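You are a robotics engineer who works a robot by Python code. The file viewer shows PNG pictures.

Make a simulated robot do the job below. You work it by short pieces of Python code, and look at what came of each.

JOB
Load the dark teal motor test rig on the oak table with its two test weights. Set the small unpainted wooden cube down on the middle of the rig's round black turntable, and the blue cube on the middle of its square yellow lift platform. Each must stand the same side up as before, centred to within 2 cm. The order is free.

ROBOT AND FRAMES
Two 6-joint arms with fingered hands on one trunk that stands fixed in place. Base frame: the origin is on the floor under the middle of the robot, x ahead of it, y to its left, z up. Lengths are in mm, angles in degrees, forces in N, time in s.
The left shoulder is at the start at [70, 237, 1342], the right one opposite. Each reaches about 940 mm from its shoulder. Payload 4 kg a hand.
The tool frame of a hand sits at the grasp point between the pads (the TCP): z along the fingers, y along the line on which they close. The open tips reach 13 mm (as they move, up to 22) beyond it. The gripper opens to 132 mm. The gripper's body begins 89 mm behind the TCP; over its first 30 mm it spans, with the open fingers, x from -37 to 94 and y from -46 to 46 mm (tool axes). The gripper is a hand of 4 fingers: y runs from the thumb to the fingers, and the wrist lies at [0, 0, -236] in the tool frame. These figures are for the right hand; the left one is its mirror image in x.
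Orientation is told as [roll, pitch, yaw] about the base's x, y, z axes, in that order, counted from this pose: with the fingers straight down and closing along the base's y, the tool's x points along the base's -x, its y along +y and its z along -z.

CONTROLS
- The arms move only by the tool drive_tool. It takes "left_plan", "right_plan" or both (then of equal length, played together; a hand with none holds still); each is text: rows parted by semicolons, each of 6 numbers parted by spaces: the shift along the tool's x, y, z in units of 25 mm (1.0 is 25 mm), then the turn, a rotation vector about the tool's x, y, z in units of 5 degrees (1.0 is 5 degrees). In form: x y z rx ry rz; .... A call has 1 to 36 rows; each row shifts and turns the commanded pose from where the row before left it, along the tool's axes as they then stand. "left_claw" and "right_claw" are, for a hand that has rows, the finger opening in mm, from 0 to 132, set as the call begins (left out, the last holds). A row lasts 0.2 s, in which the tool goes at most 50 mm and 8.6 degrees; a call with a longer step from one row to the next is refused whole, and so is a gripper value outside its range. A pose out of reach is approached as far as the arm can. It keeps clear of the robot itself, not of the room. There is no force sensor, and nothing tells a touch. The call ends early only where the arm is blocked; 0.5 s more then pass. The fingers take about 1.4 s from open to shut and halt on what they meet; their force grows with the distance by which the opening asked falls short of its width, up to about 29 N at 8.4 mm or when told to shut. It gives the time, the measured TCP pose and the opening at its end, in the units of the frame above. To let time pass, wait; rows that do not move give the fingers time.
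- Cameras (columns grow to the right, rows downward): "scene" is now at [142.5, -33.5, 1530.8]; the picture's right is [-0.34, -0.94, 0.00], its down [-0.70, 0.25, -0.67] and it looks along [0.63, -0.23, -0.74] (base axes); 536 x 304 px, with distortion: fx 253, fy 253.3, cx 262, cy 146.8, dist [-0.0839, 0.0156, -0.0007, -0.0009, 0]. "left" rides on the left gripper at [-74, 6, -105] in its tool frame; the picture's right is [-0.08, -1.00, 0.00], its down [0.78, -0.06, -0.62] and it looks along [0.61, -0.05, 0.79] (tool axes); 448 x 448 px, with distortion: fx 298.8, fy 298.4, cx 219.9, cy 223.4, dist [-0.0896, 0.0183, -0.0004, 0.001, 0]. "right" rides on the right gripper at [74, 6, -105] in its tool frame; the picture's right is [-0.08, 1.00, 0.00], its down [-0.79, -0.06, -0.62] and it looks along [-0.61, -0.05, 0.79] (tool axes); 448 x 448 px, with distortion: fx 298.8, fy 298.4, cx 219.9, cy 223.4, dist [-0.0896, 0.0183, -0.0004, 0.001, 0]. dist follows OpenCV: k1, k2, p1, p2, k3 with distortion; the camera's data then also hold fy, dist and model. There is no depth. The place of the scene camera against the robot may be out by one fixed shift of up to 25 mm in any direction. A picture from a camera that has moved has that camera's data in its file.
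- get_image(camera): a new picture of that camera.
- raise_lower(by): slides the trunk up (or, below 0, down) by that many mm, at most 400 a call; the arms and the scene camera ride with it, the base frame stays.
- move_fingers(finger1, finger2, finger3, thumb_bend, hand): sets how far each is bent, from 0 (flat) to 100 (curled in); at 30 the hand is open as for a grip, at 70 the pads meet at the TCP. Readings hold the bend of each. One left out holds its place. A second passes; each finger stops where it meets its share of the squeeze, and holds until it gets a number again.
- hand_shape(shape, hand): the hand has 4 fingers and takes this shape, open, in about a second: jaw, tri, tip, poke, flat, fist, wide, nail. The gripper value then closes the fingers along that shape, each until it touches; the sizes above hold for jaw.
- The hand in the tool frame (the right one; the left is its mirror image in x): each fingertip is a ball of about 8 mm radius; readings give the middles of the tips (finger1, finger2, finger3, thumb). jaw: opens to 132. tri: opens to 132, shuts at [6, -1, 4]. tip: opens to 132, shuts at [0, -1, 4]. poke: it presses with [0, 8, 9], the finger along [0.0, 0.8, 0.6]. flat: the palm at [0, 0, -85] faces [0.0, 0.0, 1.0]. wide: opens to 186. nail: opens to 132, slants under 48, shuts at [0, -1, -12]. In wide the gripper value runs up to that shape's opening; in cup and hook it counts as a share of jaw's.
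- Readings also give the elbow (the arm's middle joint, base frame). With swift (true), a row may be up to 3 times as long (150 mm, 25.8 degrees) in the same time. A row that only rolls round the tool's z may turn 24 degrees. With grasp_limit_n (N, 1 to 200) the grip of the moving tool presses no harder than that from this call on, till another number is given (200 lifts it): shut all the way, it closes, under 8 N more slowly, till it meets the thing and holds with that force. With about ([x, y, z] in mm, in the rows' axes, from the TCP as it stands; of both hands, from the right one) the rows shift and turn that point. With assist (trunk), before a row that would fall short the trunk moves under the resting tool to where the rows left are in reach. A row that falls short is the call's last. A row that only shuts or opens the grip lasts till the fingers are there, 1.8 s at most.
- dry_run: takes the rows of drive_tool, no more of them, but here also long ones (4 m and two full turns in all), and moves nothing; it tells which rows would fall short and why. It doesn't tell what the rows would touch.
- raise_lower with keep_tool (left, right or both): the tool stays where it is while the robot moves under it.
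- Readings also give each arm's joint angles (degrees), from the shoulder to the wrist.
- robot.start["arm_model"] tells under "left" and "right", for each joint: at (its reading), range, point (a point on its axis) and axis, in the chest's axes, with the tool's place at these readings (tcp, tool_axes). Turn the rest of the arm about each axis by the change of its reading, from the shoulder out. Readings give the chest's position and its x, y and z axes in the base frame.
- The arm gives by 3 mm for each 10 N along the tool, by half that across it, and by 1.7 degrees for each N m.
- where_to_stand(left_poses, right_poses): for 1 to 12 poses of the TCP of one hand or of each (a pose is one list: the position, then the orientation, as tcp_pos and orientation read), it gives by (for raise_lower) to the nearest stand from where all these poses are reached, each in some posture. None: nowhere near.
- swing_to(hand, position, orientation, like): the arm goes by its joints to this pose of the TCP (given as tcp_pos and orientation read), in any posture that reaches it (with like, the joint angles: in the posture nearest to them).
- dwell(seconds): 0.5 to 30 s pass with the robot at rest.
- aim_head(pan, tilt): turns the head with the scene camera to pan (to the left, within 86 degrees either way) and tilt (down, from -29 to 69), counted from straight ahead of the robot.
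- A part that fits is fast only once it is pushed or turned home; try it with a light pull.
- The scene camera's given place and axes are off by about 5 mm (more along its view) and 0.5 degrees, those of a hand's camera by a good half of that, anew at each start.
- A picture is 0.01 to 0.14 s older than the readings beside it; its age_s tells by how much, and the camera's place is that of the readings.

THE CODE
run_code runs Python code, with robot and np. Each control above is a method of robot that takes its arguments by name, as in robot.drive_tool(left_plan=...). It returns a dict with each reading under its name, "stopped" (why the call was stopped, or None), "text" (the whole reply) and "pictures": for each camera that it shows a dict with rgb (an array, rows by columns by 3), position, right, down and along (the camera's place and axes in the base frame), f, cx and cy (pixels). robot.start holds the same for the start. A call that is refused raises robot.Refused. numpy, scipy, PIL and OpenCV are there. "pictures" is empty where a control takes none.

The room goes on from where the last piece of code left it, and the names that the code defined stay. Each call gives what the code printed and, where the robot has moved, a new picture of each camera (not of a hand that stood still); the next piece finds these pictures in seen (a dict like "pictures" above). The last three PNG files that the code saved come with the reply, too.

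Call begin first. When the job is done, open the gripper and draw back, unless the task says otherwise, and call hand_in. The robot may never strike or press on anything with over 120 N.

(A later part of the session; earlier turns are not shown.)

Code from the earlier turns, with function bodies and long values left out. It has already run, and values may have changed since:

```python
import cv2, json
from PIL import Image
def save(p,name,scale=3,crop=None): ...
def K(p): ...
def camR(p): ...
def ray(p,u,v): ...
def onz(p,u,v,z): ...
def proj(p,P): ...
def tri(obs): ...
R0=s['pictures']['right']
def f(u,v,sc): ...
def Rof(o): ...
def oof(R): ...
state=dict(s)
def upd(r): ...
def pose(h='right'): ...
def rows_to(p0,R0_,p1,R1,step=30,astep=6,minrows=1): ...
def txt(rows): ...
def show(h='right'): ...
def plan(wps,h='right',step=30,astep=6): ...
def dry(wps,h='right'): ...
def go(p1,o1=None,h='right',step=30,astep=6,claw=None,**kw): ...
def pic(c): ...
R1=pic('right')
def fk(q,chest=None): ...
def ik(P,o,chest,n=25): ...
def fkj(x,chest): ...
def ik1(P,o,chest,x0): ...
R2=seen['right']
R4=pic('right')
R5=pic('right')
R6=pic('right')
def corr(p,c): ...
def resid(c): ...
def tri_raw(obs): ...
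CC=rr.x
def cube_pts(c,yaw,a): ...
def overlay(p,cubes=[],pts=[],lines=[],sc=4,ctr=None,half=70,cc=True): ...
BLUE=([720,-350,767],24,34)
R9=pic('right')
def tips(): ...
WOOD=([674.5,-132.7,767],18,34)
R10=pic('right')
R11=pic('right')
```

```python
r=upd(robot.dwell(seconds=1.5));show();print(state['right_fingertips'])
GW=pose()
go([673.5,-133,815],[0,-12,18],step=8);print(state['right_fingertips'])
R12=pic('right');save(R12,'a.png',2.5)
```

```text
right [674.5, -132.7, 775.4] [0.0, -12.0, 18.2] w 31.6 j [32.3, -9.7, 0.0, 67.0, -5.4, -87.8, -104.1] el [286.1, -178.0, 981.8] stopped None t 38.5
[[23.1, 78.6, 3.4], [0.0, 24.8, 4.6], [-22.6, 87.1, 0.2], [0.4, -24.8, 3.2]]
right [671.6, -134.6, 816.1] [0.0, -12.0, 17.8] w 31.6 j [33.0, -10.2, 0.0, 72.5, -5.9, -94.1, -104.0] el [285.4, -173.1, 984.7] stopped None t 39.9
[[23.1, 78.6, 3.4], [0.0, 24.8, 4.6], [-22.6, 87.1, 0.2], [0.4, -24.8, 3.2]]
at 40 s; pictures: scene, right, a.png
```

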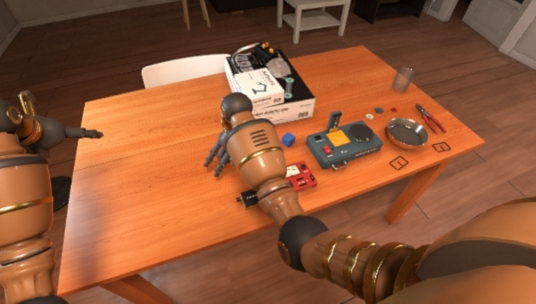

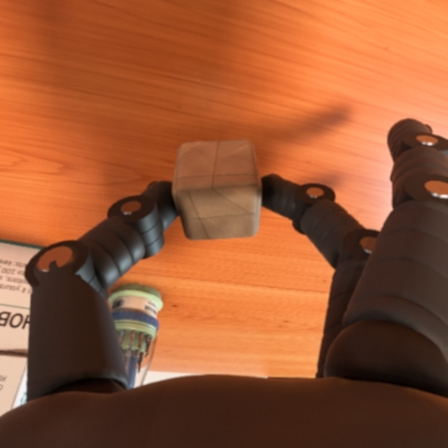

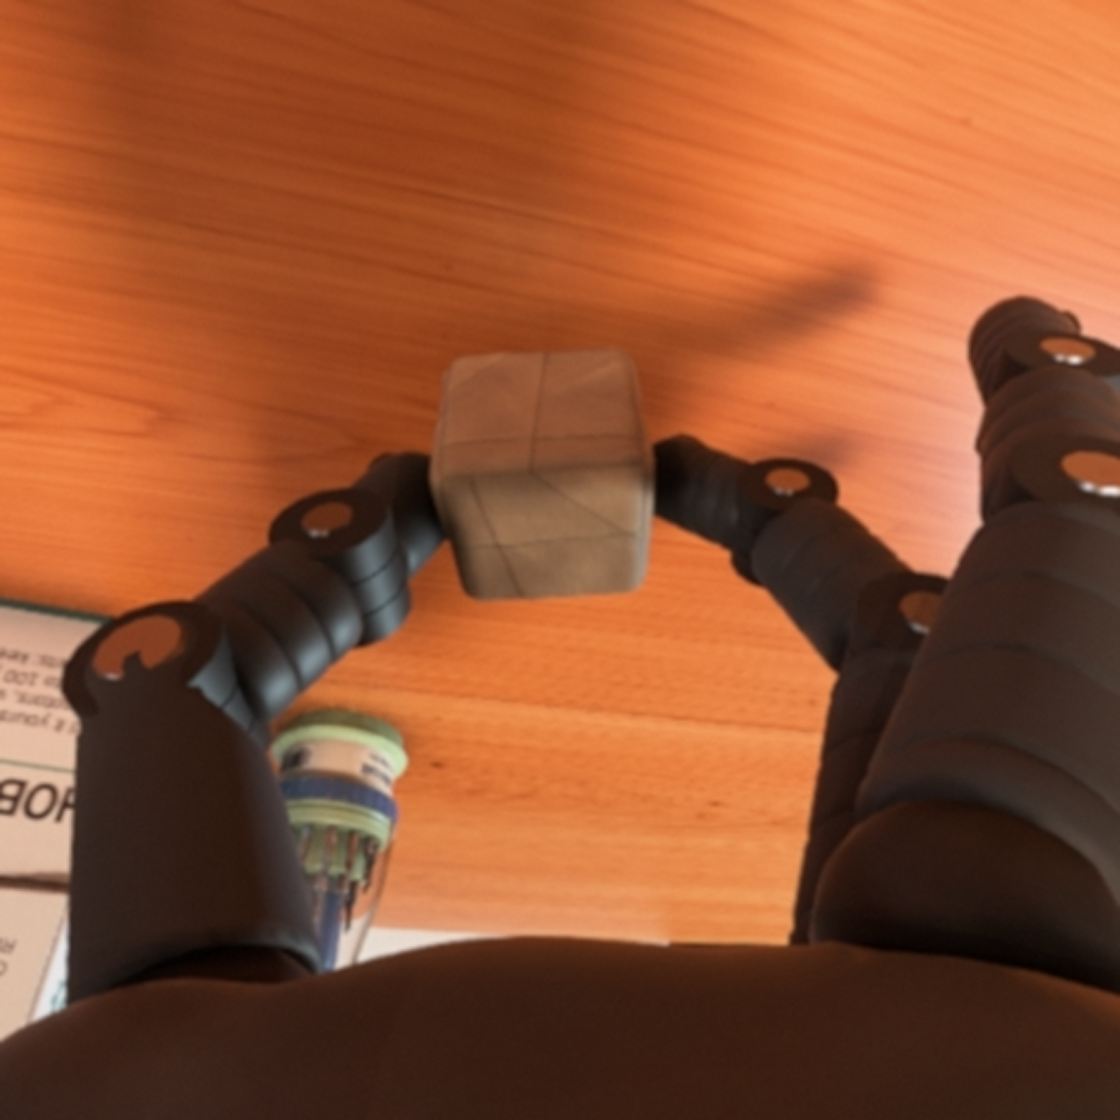

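```python
go([650,-150,885],[0,-12,18],step=15)
go([595,-350,885],[0,-12,18],step=20)
go([595,-594,885],[0,-12,18],step=20)
R13=pic('right');print(state['right_fingertips'])
def circ(c,r): return np.array([[c[0]+r*np.cos(t),c[1]+r*np.sin(t),c[2]] for t in np.linspace(0,2*np.pi,60)])
TT=np.array([629.5,-594.4,801])
Image.fromarray(overlay(R13,lines=[circ(TT,46)],pts=[TT],sc=2.5)).save('a.png')
```

```text
right [649.3, -150.3, 884.9] [0.0, -12.0, 17.8] w 31.6 j [32.7, -9.9, 0.0, 85.4, -5.8, -106.6, -105.5] el [285.9, -173.0, 979.4] stopped None t 41.4
right [596.7, -350.9, 884.2] [0.1, -12.0, 18.2] w 31.6 j [24.8, 21.2, 0.0, 95.2, 25.6, -108.0, -104.6] el [238.0, -366.6, 970.3] stopped None t 44.1
right [595.4, -593.0, 885.0] [-0.3, -11.7, 18.3] w 31.6 j [31.9, 44.5, 0.0, 65.6, 44.2, -93.6, -124.6] el [231.5, -488.1, 1062.6] stopped None t 47.3
[[23.1, 78.6, 3.4], [1.0, 23.0, 4.7], [-22.6, 87.1, 0.2], [0.4, -24.8, 3.2]]
at 47 s; pictures: scene, right, a.png
```

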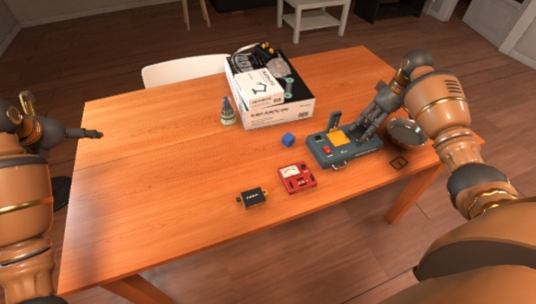

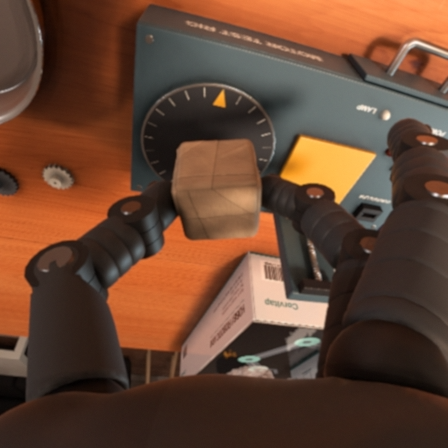

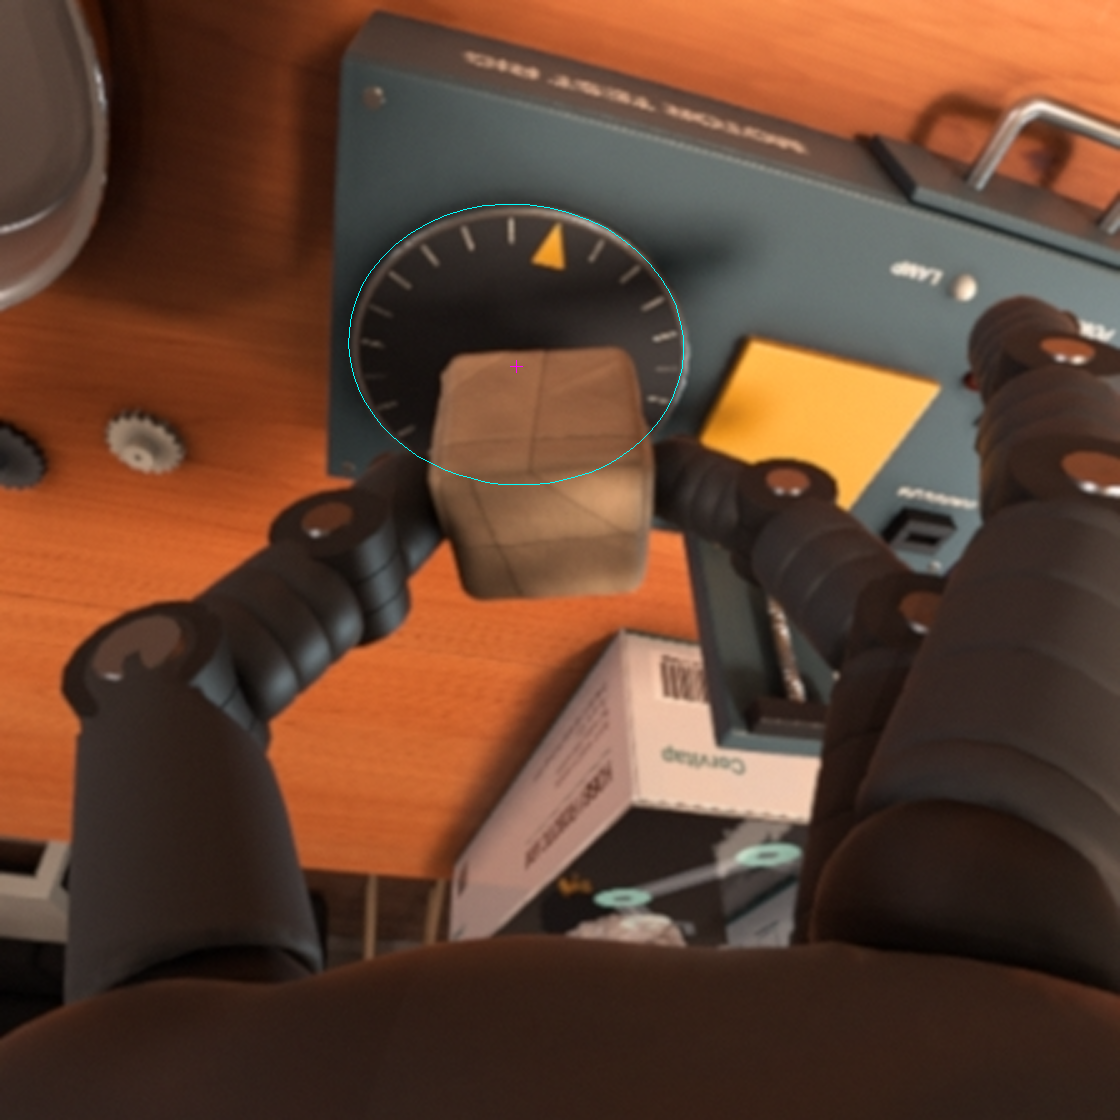

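```python
go([629.5,-594,860],[0,-12,18],step=12)
go([629.5,-594,839],[0,-12,18],step=7)
R14=pic('right');print(state['right_fingertips'])
Image.fromarray(overlay(R14,lines=[circ(TT,46)],pts=[TT],sc=2.5)).save('a.png')
def blob(p,guess,r=14):
    u,v=np.round(proj(corr(p,CC),guess)[0]).astype(int);im=p['rgb'][v-r:v+r+1,u-r:u+r+1].astype(float)
    w=np.clip(im[...,0]-im[...,2]-60,0,None);yy,xx=np.mgrid[-r:r+1,-r:r+1]
    return u+(w*xx).sum()/w.sum(),v+(w*yy).sum()/w.sum()
mk=[592.5,-594,801]
ob=[(corr(p,CC),*blob(p,mk,r)) for p,r in ((R0,5),(R1,8),(R2,6),(R4,12),(R13,14),(R14,20))]
print([o[1:] for o in ob]);print(tri(ob));print(tri(ob[3:]))
```

```text
right [629.6, -593.0, 859.1] [0.2, -12.0, 17.8] w 31.8 j [40.7, 38.7, 0.0, 51.5, 36.6, -89.2, -130.5] el [274.1, -462.0, 1070.2] stopped None t 48.6
right [629.8, -594.2, 840.5] [0.0, -12.4, 17.9] w 31.8 j [40.0, 38.1, 0.0, 49.4, 36.5, -86.3, -131.6] el [274.6, -457.2, 1065.7] stopped None t 49.7
[[23.1, 78.6, 3.4], [1.0, 23.0, 4.7], [-22.6, 87.1, 0.2], [0.4, -24.8, 3.2]]
[(np.float64(104.69945355191257), np.float64(247.78597449908926)), (np.float64(192.26895902025436), np.float64(165.37847385774847)), (np.float64(198.15684093437153), np.float64(130.96885428253614)), (np.float64(153.66758660068518), np.float64(104.84859154929578)), (np.float64(220.05384784681974), np.float64(99.98921575819823)), (np.float64(244.08768444948922), np.float64(75.23016773868079))]
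(array([ 592.7, -594.1,  803.5]), [1.3, 0.3, 1.9, 1.0, 0.4, 1.0])
(array([ 591.1, -593.9,  806.5]), [0.7, 0.2, 0.6])
at 50 s; pictures: scene, right, a.png
```

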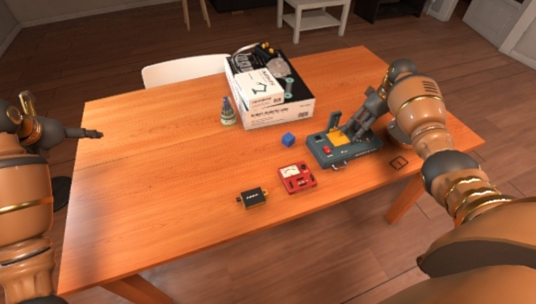

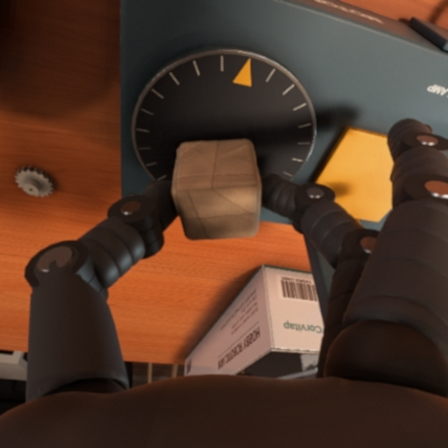

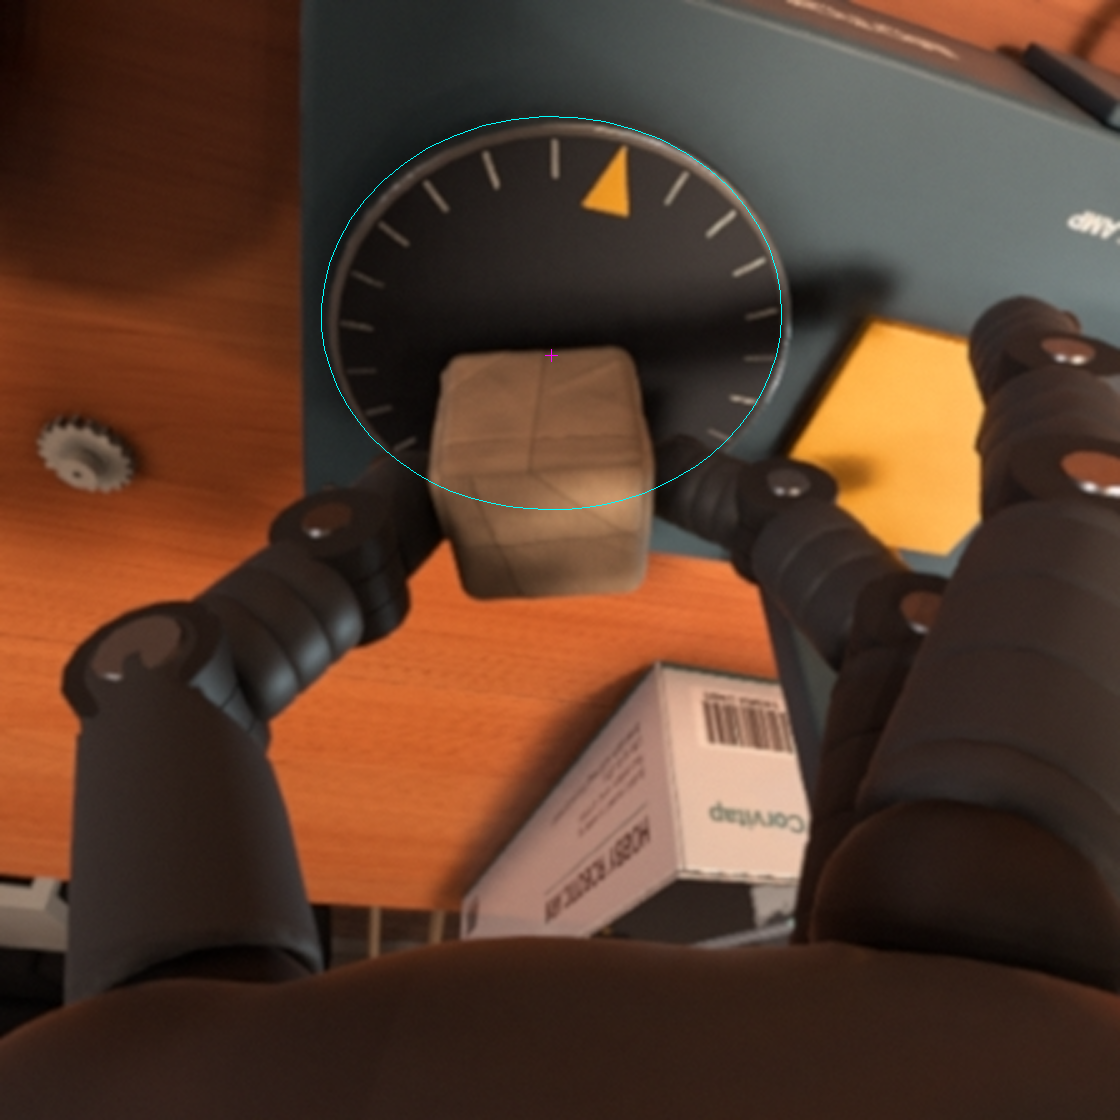

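```python
def rel(d,n=1,h='right',**kw):
    p,R=pose(h);v=R.T@np.array(d,float)/n/25
    r=upd(robot.drive_tool(**{h+'_plan':txt([list(v)+[0,0,0]]*n)},**kw));return r
def shift(a,b,box):
    x0,y0,x1,y1=box
    A=cv2.cvtColor(a['rgb'],cv2.COLOR_RGB2GRAY).astype(np.float32);B=cv2.cvtColor(b['rgb'],cv2.COLOR_RGB2GRAY).astype(np.float32)
    W=np.array([[1,0,x0],[0,1,y0]],np.float32)
    try: cc,W=cv2.findTransformECC(A[y0:y1,x0:x1],B,W,cv2.MOTION_TRANSLATION,(3,100,1e-5),None,3)
    except Exception as e: return None
    return (W[:,2]-[x0,y0]).round(2),round(cc,3)
prev=R14
for d,n in (([-.5,.8,-8],3),([0,0,-2],1),([0,0,-2],1)):
    rel(d,n);p=pic('right')
    print(state['right_tcp_pos'],state['right_grip_width'],'cube',shift(R14,p,(185,215,255,248)),'bg',shift(prev,p,(215,45,290,115)));prev=p
R15=p;save(p,'a.png',2.5)
```

```text
[629.6, -594.2, 832.6] 31.8 cube (array([0.14, 0.09]), 0.991) bg (array([ 1.06, 10.11]), 0.971)
[630.0, -594.8, 831.8] 31.8 cube (array([-0.08,  0.29]), 0.99) bg (array([0.83, 0.35]), 0.997)
[629.9, -594.4, 831.0] 32.2 cube (array([-0.19,  0.91]), 0.989) bg (array([-1.6 ,  0.31]), 0.996)
at 52 s; pictures: scene, right, a.png
```

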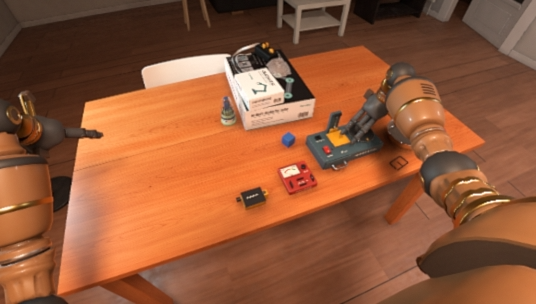

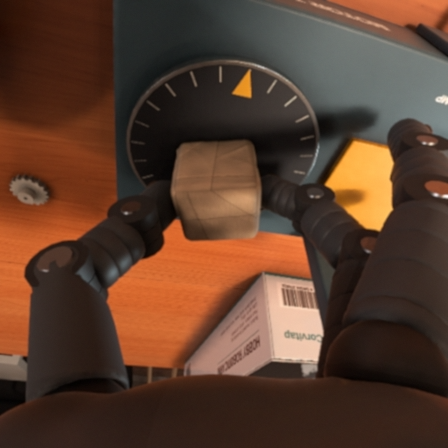

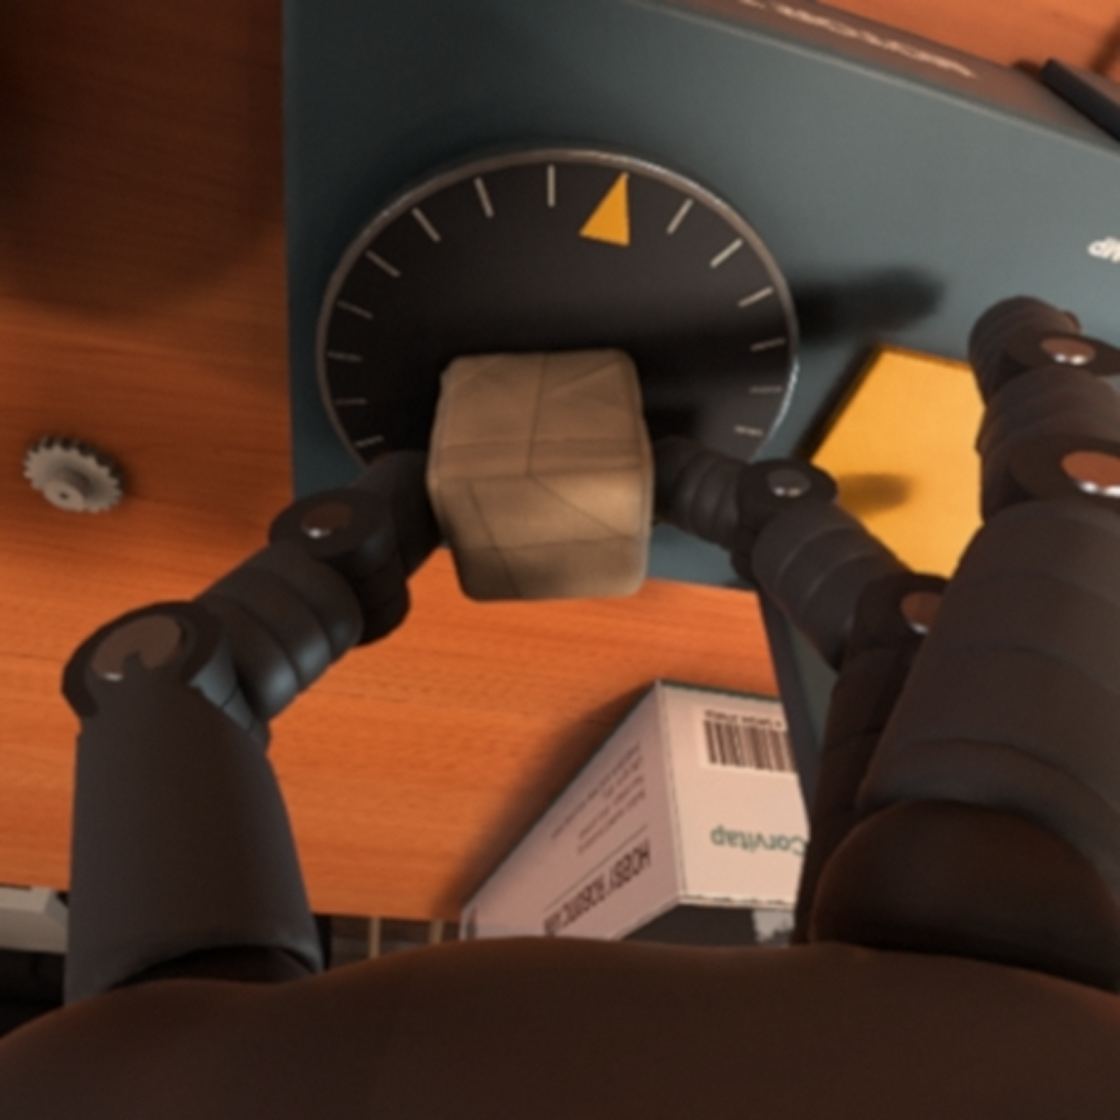

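```python
rel([0,0,1.5]);show()
r=upd(robot.drive_tool(right_plan='0 0 0 0 0 0',right_claw=40));show()
r=upd(robot.drive_tool(right_plan='0 0 0 0 0 0',right_claw=60));show();print(state['right_fingertips'])
R16=pic('right');save(R16,'a.png',2.5)
```

```text
right [630.1, -594.3, 831.2] [0.0, -12.4, 17.9] w 32.2 j [39.7, 37.8, 0.0, 48.4, 36.4, -85.1, -132.0] el [274.3, -454.9, 1064.2] stopped None t 52.4
right [629.9, -594.4, 829.3] [0.0, -12.4, 17.9] w 39.6 j [39.5, 37.8, 0.0, 48.6, 36.5, -85.0, -131.9] el [274.8, -454.6, 1064.6] stopped None t 53.7
right [630.1, -594.4, 829.6] [0.0, -12.4, 17.9] w 59.7 j [39.5, 37.8, 0.0, 48.6, 36.4, -85.0, -131.9] el [274.9, -455.6, 1063.9] stopped None t 54.6
[[23.1, 98.0, -8.0], [-0.2, 37.7, 5.3], [-23.2, 102.1, -12.6], [0.5, -38.8, 2.0]]
at 55 s; pictures: scene, right, a.png
```

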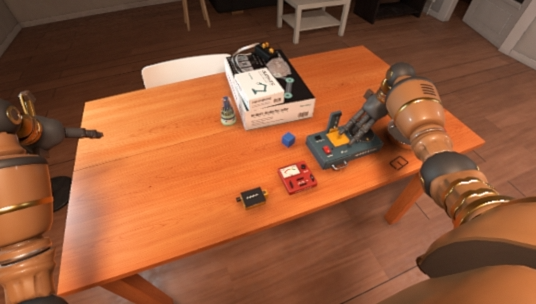

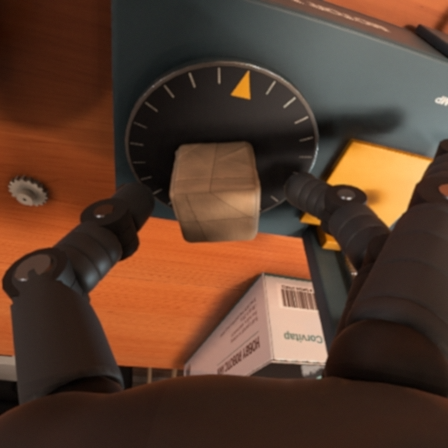

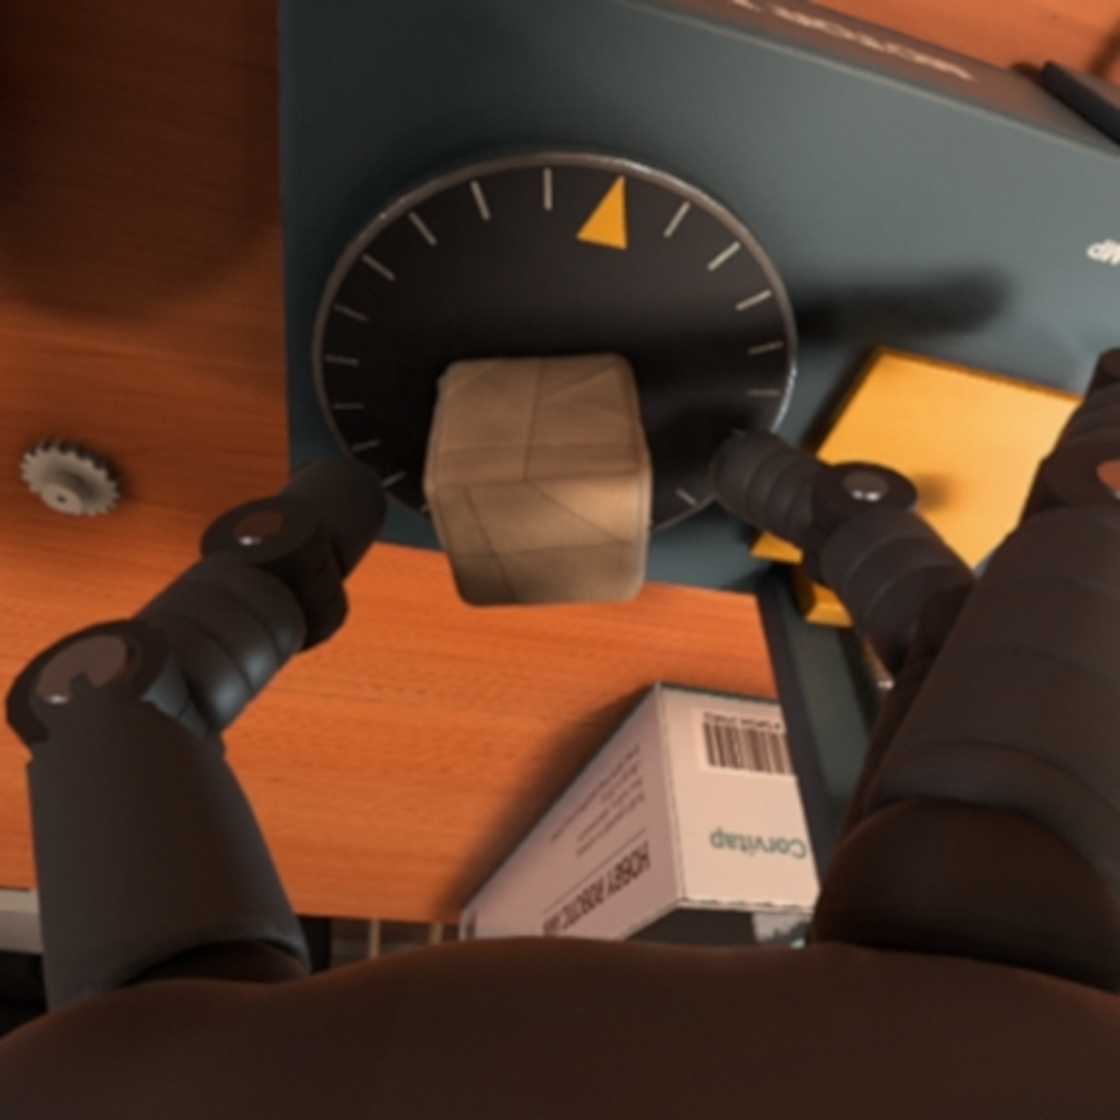

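```python
go([626,-594,880],[0,-12,18],step=10)
go([590,-580,890],[0,-12,5],step=20)
R17=pic('right')
W2=([629.5,-594,822],18,33)
Image.fromarray(overlay(R17,[W2],lines=[circ([627,-594,805],45)],sc=2.5)).save('a.png')
go([600,-502,870],[0,-12,0],step=20)
R18=pic('right');save(R18,'b.png',2.5)
```

```text
right [625.7, -593.0, 880.5] [-0.2, -11.6, 17.8] w 59.5 j [39.7, 40.0, 0.0, 55.8, 37.5, -92.2, -128.7] el [271.4, -467.2, 1071.1] stopped None t 56.3
right [592.4, -579.2, 890.5] [0.2, -12.1, 5.2] w 59.5 j [28.8, 44.7, 0.0, 72.0, 43.7, -93.9, -107.6] el [220.3, -489.5, 1054.8] stopped None t 57.5
right [597.9, -502.7, 870.8] [0.0, -12.1, 0.1] w 59.5 j [24.9, 37.5, 0.0, 81.9, 36.7, -96.3, -95.1] el [215.4, -454.9, 1015.4] stopped None t 59.0
at 59 s; pictures: scene, right, a.png, b.png
```

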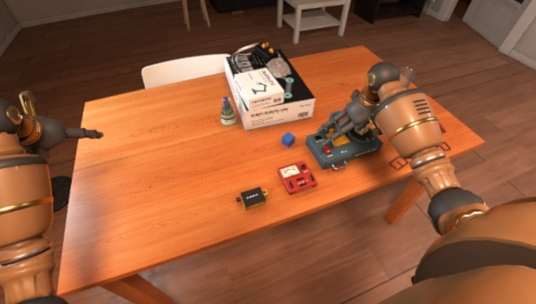

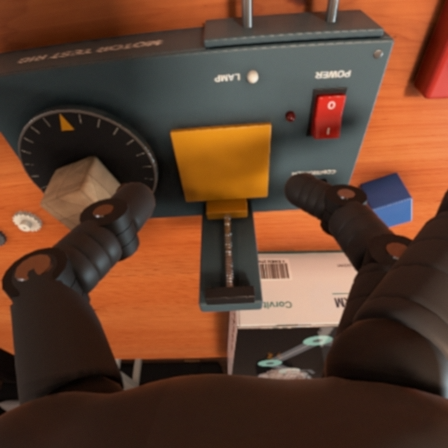

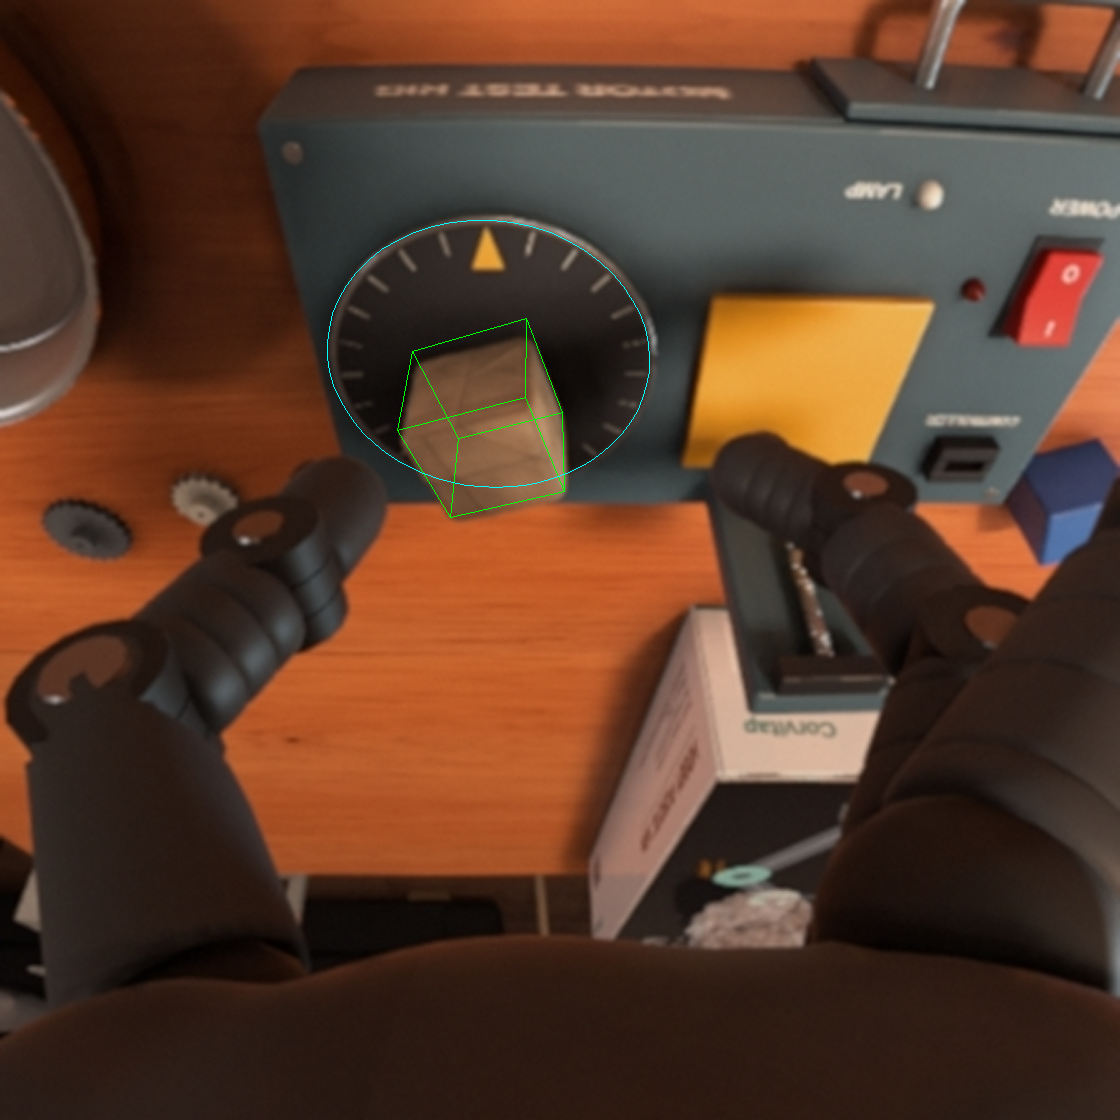

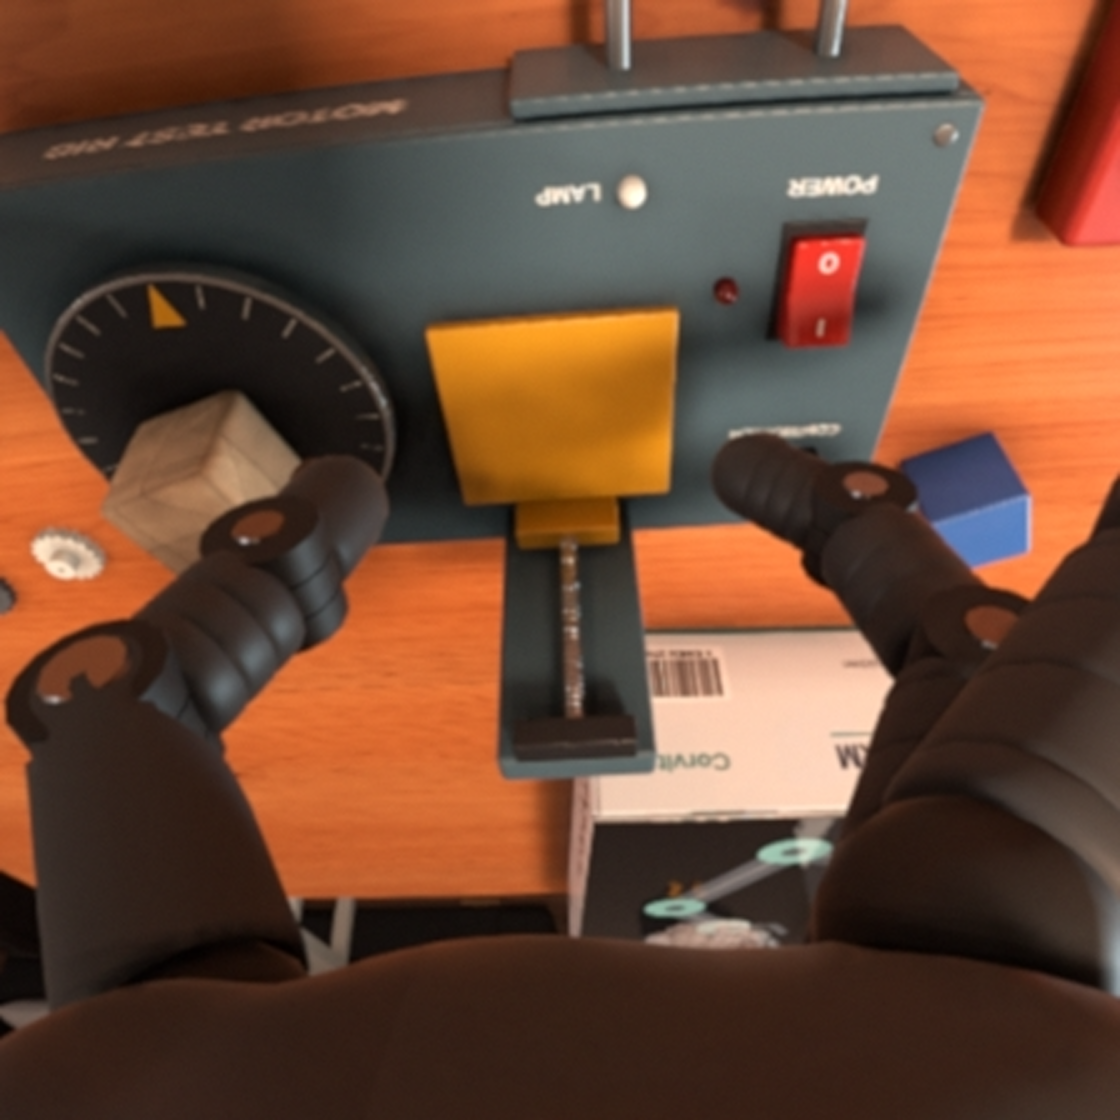

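```python
go([610,-345,880],[0,-12,10],step=25)
go([700,-348,840],[0,-12,24],step=20,claw=66)
go([718.5,-349.5,812],[0,-12,24],step=12)
R19=pic('right')
Image.fromarray(overlay(R19,[BLUE],pts=tips(),sc=2.5)).save('a.png')
OB2={'pl1':[(R4,599,282),(R5,234,273),(R17,714,297),(R18,427,328),(R16,882,349)],
'pl2':[(R4,807,269),(R5,435,252),(R17,934,302),(R18,678,309)],
'pl3':[(R4,778,432),(R5,468,425),(R6,103,353),(R18,668,492)],
'pl4':[(R4,603,443),(R5,297,440),(R17,684,467),(R18,466,504),(R16,751,555)],
'mark':[(R4,386,264),(R5,19,261),(R17,487,255),(R18,165,312),(R16,608,220)],
'O':[(R4,934,234),(R5,547,205),(R6,83,60),(R17,1070,274),(R18,828,263)],
'I':[(R4,923,287),(R5,551,262),(R6,110,135),(R17,1050,328),(R18,820,327)],
'capL':[(R4,675,637),(R5,288,626),(R17,780,693),(R18,516,757)]}
for n,o in OB2.items(): print(n,tri([(corr(p,CC),*f(u,v,2.5)) for p,u,v in o]))
```

```text
right [608.7, -344.9, 876.8] [-0.3, -11.9, 9.8] w 59.5 j [25.7, 18.1, 0.0, 93.4, 20.3, -107.2, -98.0] el [247.4, -350.0, 969.5] stopped None t 60.9
right [701.5, -346.8, 841.4] [0.2, -12.1, 24.3] w 65.1 j [40.7, 13.9, 0.0, 62.6, 17.2, -93.5, -119.9] el [319.8, -324.9, 1017.4] stopped None t 63.0
right [717.4, -351.4, 810.7] [0.4, -12.0, 23.7] w 65.1 j [43.8, 13.1, 0.0, 52.4, 16.0, -86.7, -121.6] el [331.5, -318.1, 1030.6] stopped None t 64.1
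pl1 (array([ 606. , -533.2,  797.7]), [1.2, 0.6, 0.5, 0.6, 1.4])
pl2 (array([ 606.2, -471.6,  797.4]), [1.1, 0.5, 0.9, 0.2])
pl3 (array([ 669.6, -471.4,  797.2]), [0.1, 0.3, 0.2, 0.3])
pl4 (array([ 667.3, -532.8,  800. ]), [1.6, 0.7, 0.7, 0.1, 1.2])
mark (array([ 592.1, -593.5,  803.1]), [1.2, 0.5, 0.3, 0.8, 1.5])
O (array([ 595.6, -437.4,  798.6]), [0.6, 0.1, 0.5, 1.0, 0.4])
I (array([ 610.7, -437.3,  801.8]), [0.7, 0.4, 0.6, 1.3, 0.4])
capL (array([ 671.4, -516.8,  881.5]), [1.2, 0.3, 1.0, 0.7])
at 64 s; pictures: scene, right, a.png
```

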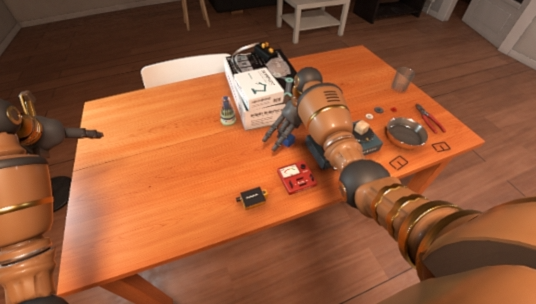

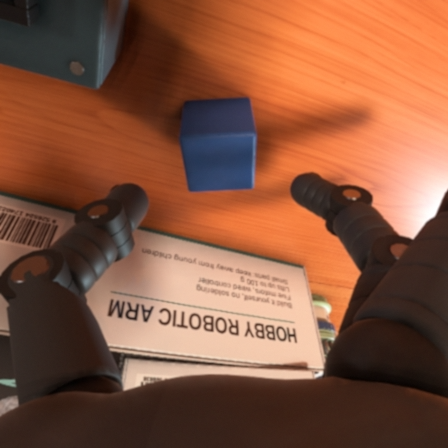

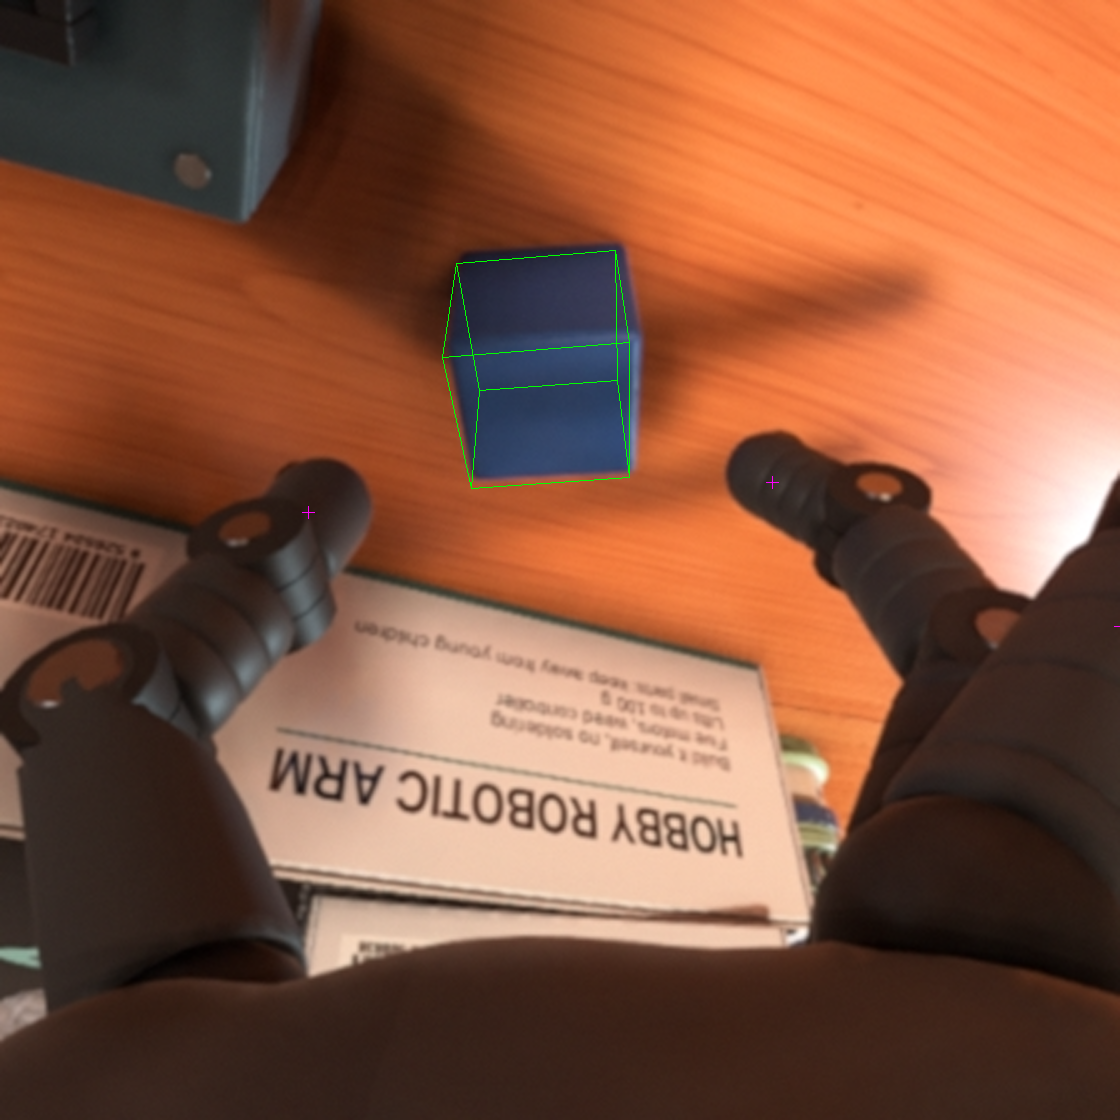

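```python
BLUE=([718,-349.3,767],24,34)
go([717,-349.7,776.5],[0,-12,23.5],step=8)
R20=pic('right')
Image.fromarray(overlay(R20,[BLUE],pts=tips(),sc=2.5)).save('a.png')
```

```text
right [718.9, -349.3, 776.0] [-0.3, -11.9, 23.5] w 65.1 j [43.6, 12.2, 0.0, 47.2, 14.7, -81.1, -122.1] el [333.8, -312.1, 1032.1] stopped None t 65.6
at 66 s; pictures: scene, right, a.png
```

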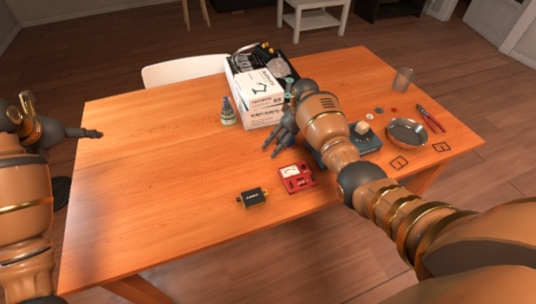

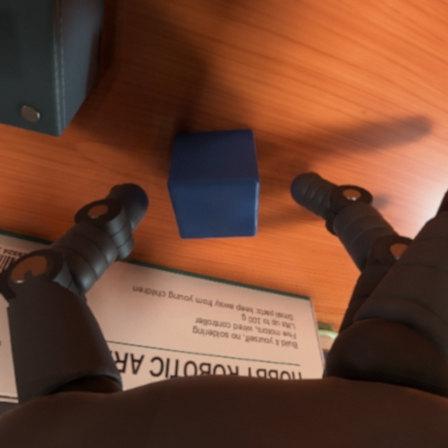

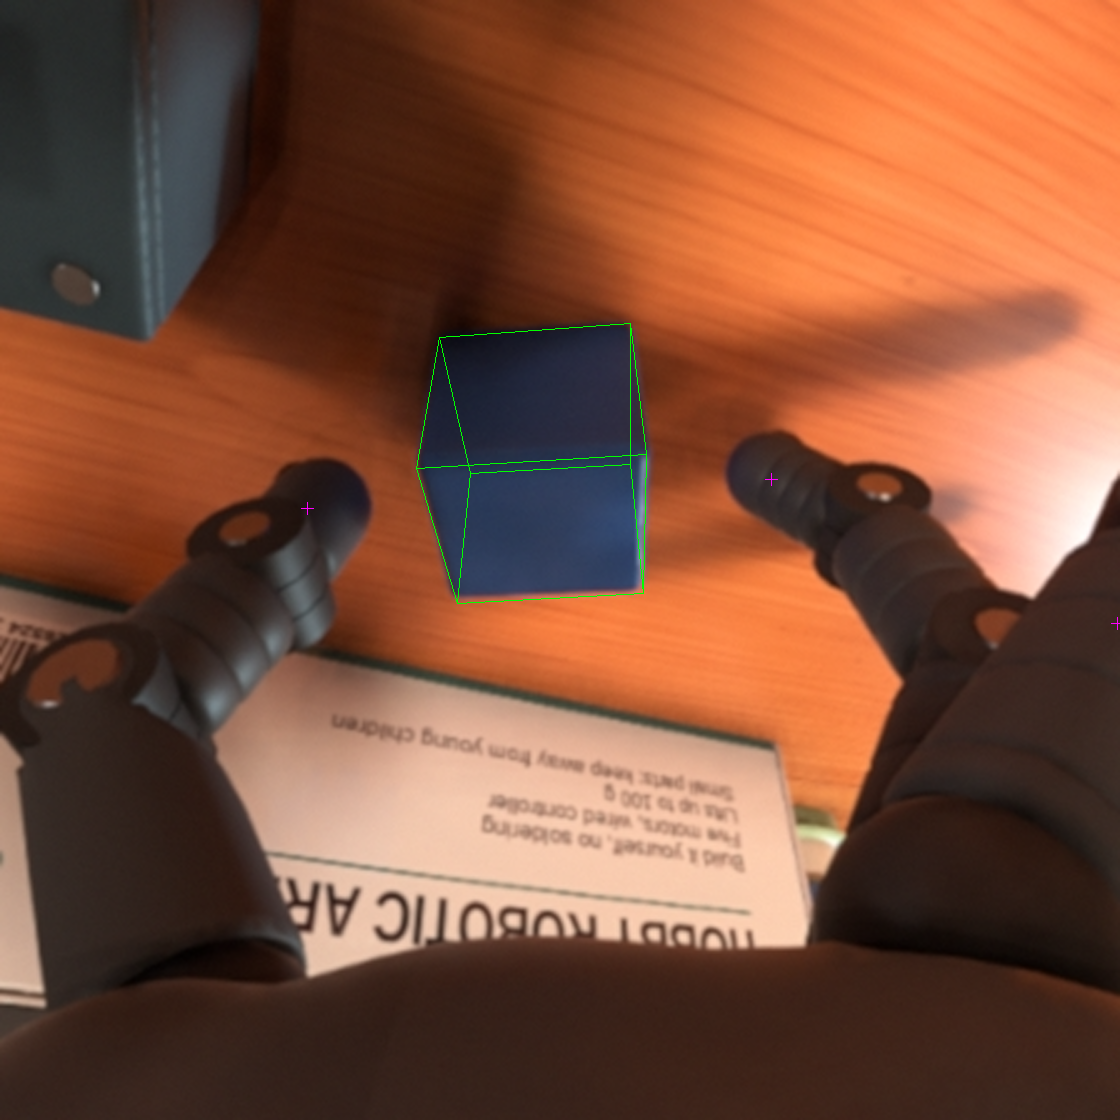

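```python
go([717,-350.8,776],[0,-12,23.5])
r=upd(robot.drive_tool(right_plan='0 0 0 0 0 0',right_claw=44));show()
r=upd(robot.drive_tool(right_plan='0 0 0 0 0 0',right_claw=25,grasp_limit_n=7));show()
r=upd(robot.dwell(seconds=1.5));show();print(state['right_fingertips'])
GB=pose();R21=pic('right')
rel([0,0,25],4);show();print(state['right_fingertips'])
R22=pic('right');print(shift(R21,R22,(185,150,250,230)))
Image.fromarray(np.hstack([overlay(R21,[BLUE],sc=2),overlay(R22,sc=2)])).save('a.png')
```

```text
right [717.2, -348.7, 777.9] [-0.3, -11.9, 23.5] w 65.1 j [43.2, 12.4, 0.0, 48.0, 14.9, -81.4, -122.1] el [333.7, -312.1, 1030.6] stopped None t 66.1
right [716.8, -348.9, 778.3] [0.0, -12.3, 23.6] w 42.5 j [43.0, 12.6, 0.0, 48.1, 15.7, -81.4, -122.3] el [329.8, -315.3, 1026.6] stopped None t 67.6
right [712.7, -352.1, 776.7] [0.1, -12.1, 23.5] w 30.8 j [42.8, 12.6, 0.0, 48.5, 15.7, -81.6, -122.3] el [327.8, -317.7, 1026.6] stopped None t 69.7
right [716.5, -349.8, 776.7] [0.0, -12.3, 23.7] w 30.8 j [42.9, 12.6, 0.0, 48.4, 15.7, -81.6, -122.3] el [332.6, -316.3, 1025.8] stopped None t 71.2
[[23.9, 78.3, 4.6], [-0.2, 23.1, 5.5], [-23.3, 78.4, 4.1], [0.1, -25.9, 4.2]]
right [717.1, -350.1, 802.2] [0.0, -12.3, 23.7] w 30.8 j [43.0, 13.1, 0.0, 52.3, 15.9, -85.5, -121.4] el [329.9, -314.3, 1031.6] stopped None t 72.5
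[[23.9, 78.3, 4.6], [-0.2, 23.1, 5.5], [-23.4, 77.3, 4.1], [0.1, -25.9, 4.2]]
(array([0.88, 3.31]), 0.963)
at 73 s; pictures: scene, right, a.png
```

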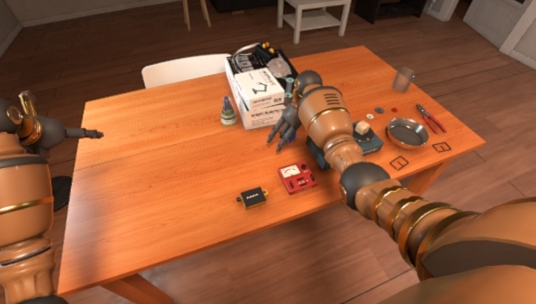

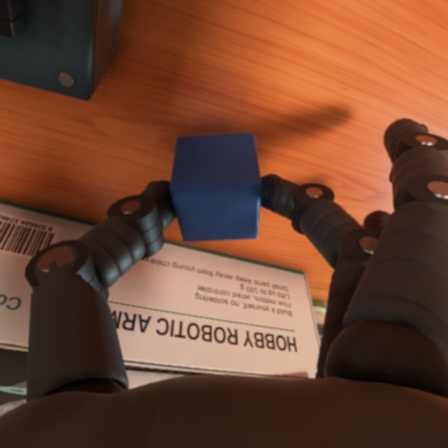

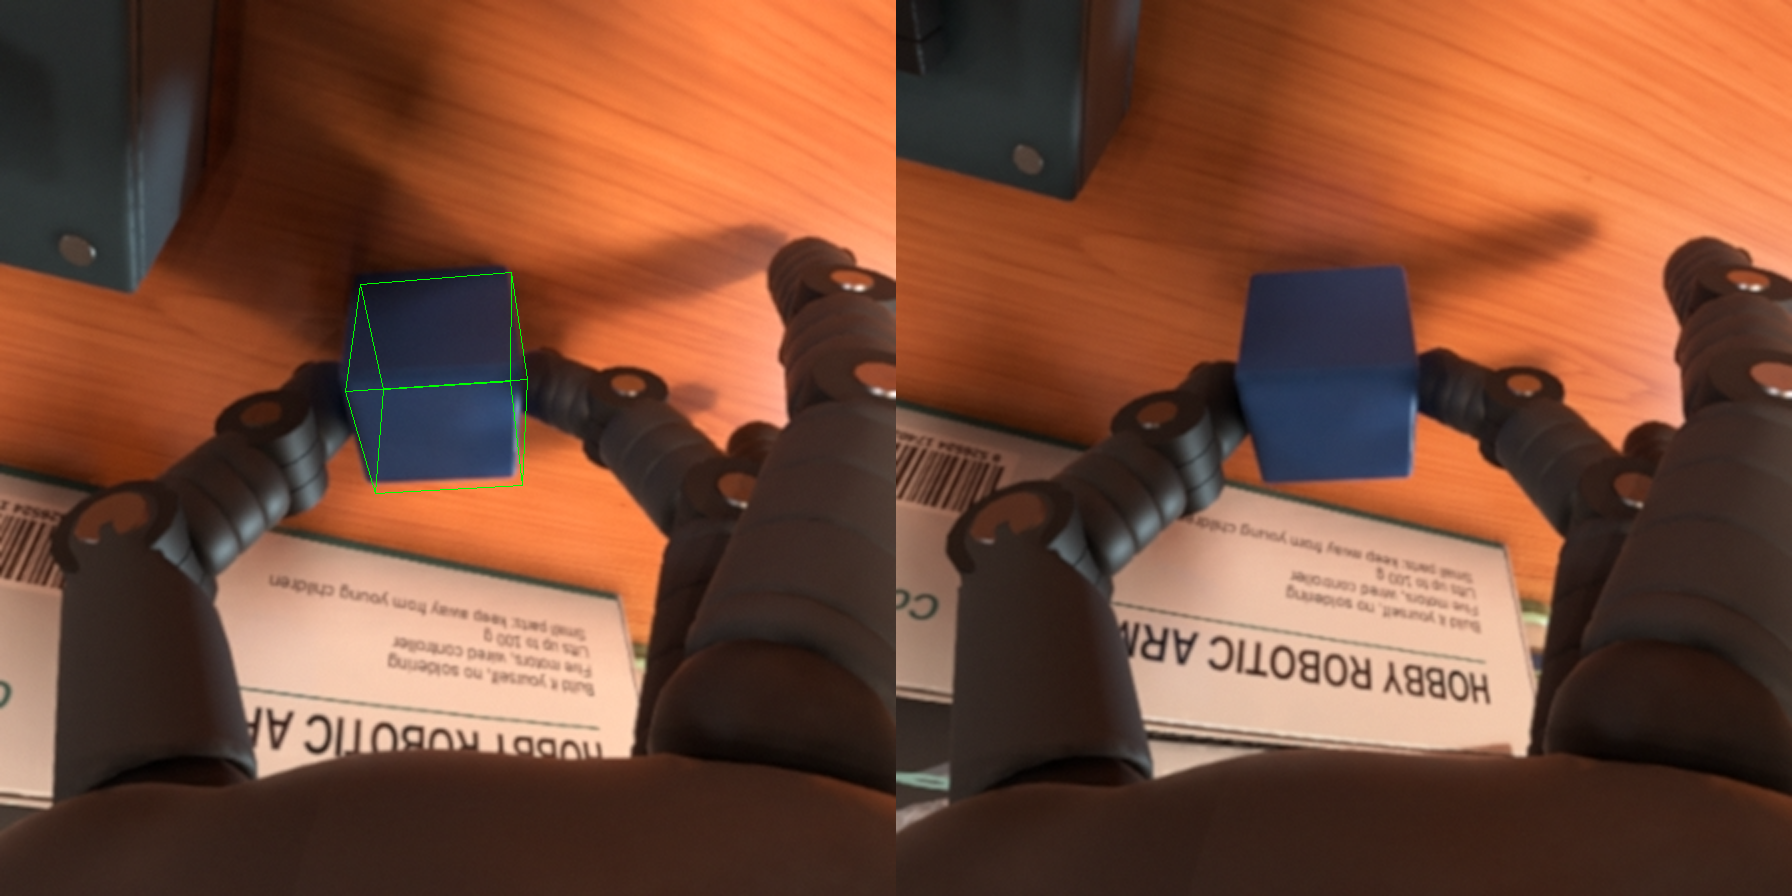

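```python
rel([0,0,-22],4);show()
Ra=pic('right')
r=upd(robot.move_fingers(finger1=0,finger3=0,hand='right'));show();print(state['right_fingertips'],state['right_bend'])
r=upd(robot.dwell(seconds=1.5));show();print(state['right_fingertips'],state['right_bend'])
Rb=pic('right')
Image.fromarray(np.hstack([overlay(Ra,sc=2),overlay(Rb,sc=2)])).save('a.png')
```

```text
right [715.2, -350.5, 778.7] [0.0, -12.3, 23.7] w 30.8 j [42.9, 12.8, 0.0, 48.7, 15.8, -82.0, -122.3] el [328.0, -317.3, 1030.5] stopped None t 73.8
right [715.1, -350.6, 778.6] [0.0, -12.3, 23.7] w 102.1 j [42.9, 12.8, 0.0, 48.8, 15.8, -82.0, -122.3] el [328.0, -317.3, 1030.5] stopped None t 74.8
[[22.8, 88.7, -3.4], [-0.2, 23.1, 5.5], [-23.5, 89.8, -2.7], [0.1, -25.9, 4.2]] [16.0, 61.0, 15.0, 60.0]
right [716.2, -351.4, 779.2] [0.0, -12.3, 23.7] w 104.0 j [42.9, 12.8, 0.0, 48.7, 15.8, -81.9, -122.4] el [328.0, -317.3, 1030.5] stopped None t 76.3
[[23.6, 91.5, -4.2], [-0.2, 23.1, 5.5], [-22.8, 91.8, -3.5], [0.1, -25.9, 4.2]] [14.0, 61.0, 13.0, 60.0]
at 76 s; pictures: scene, right, a.png
```

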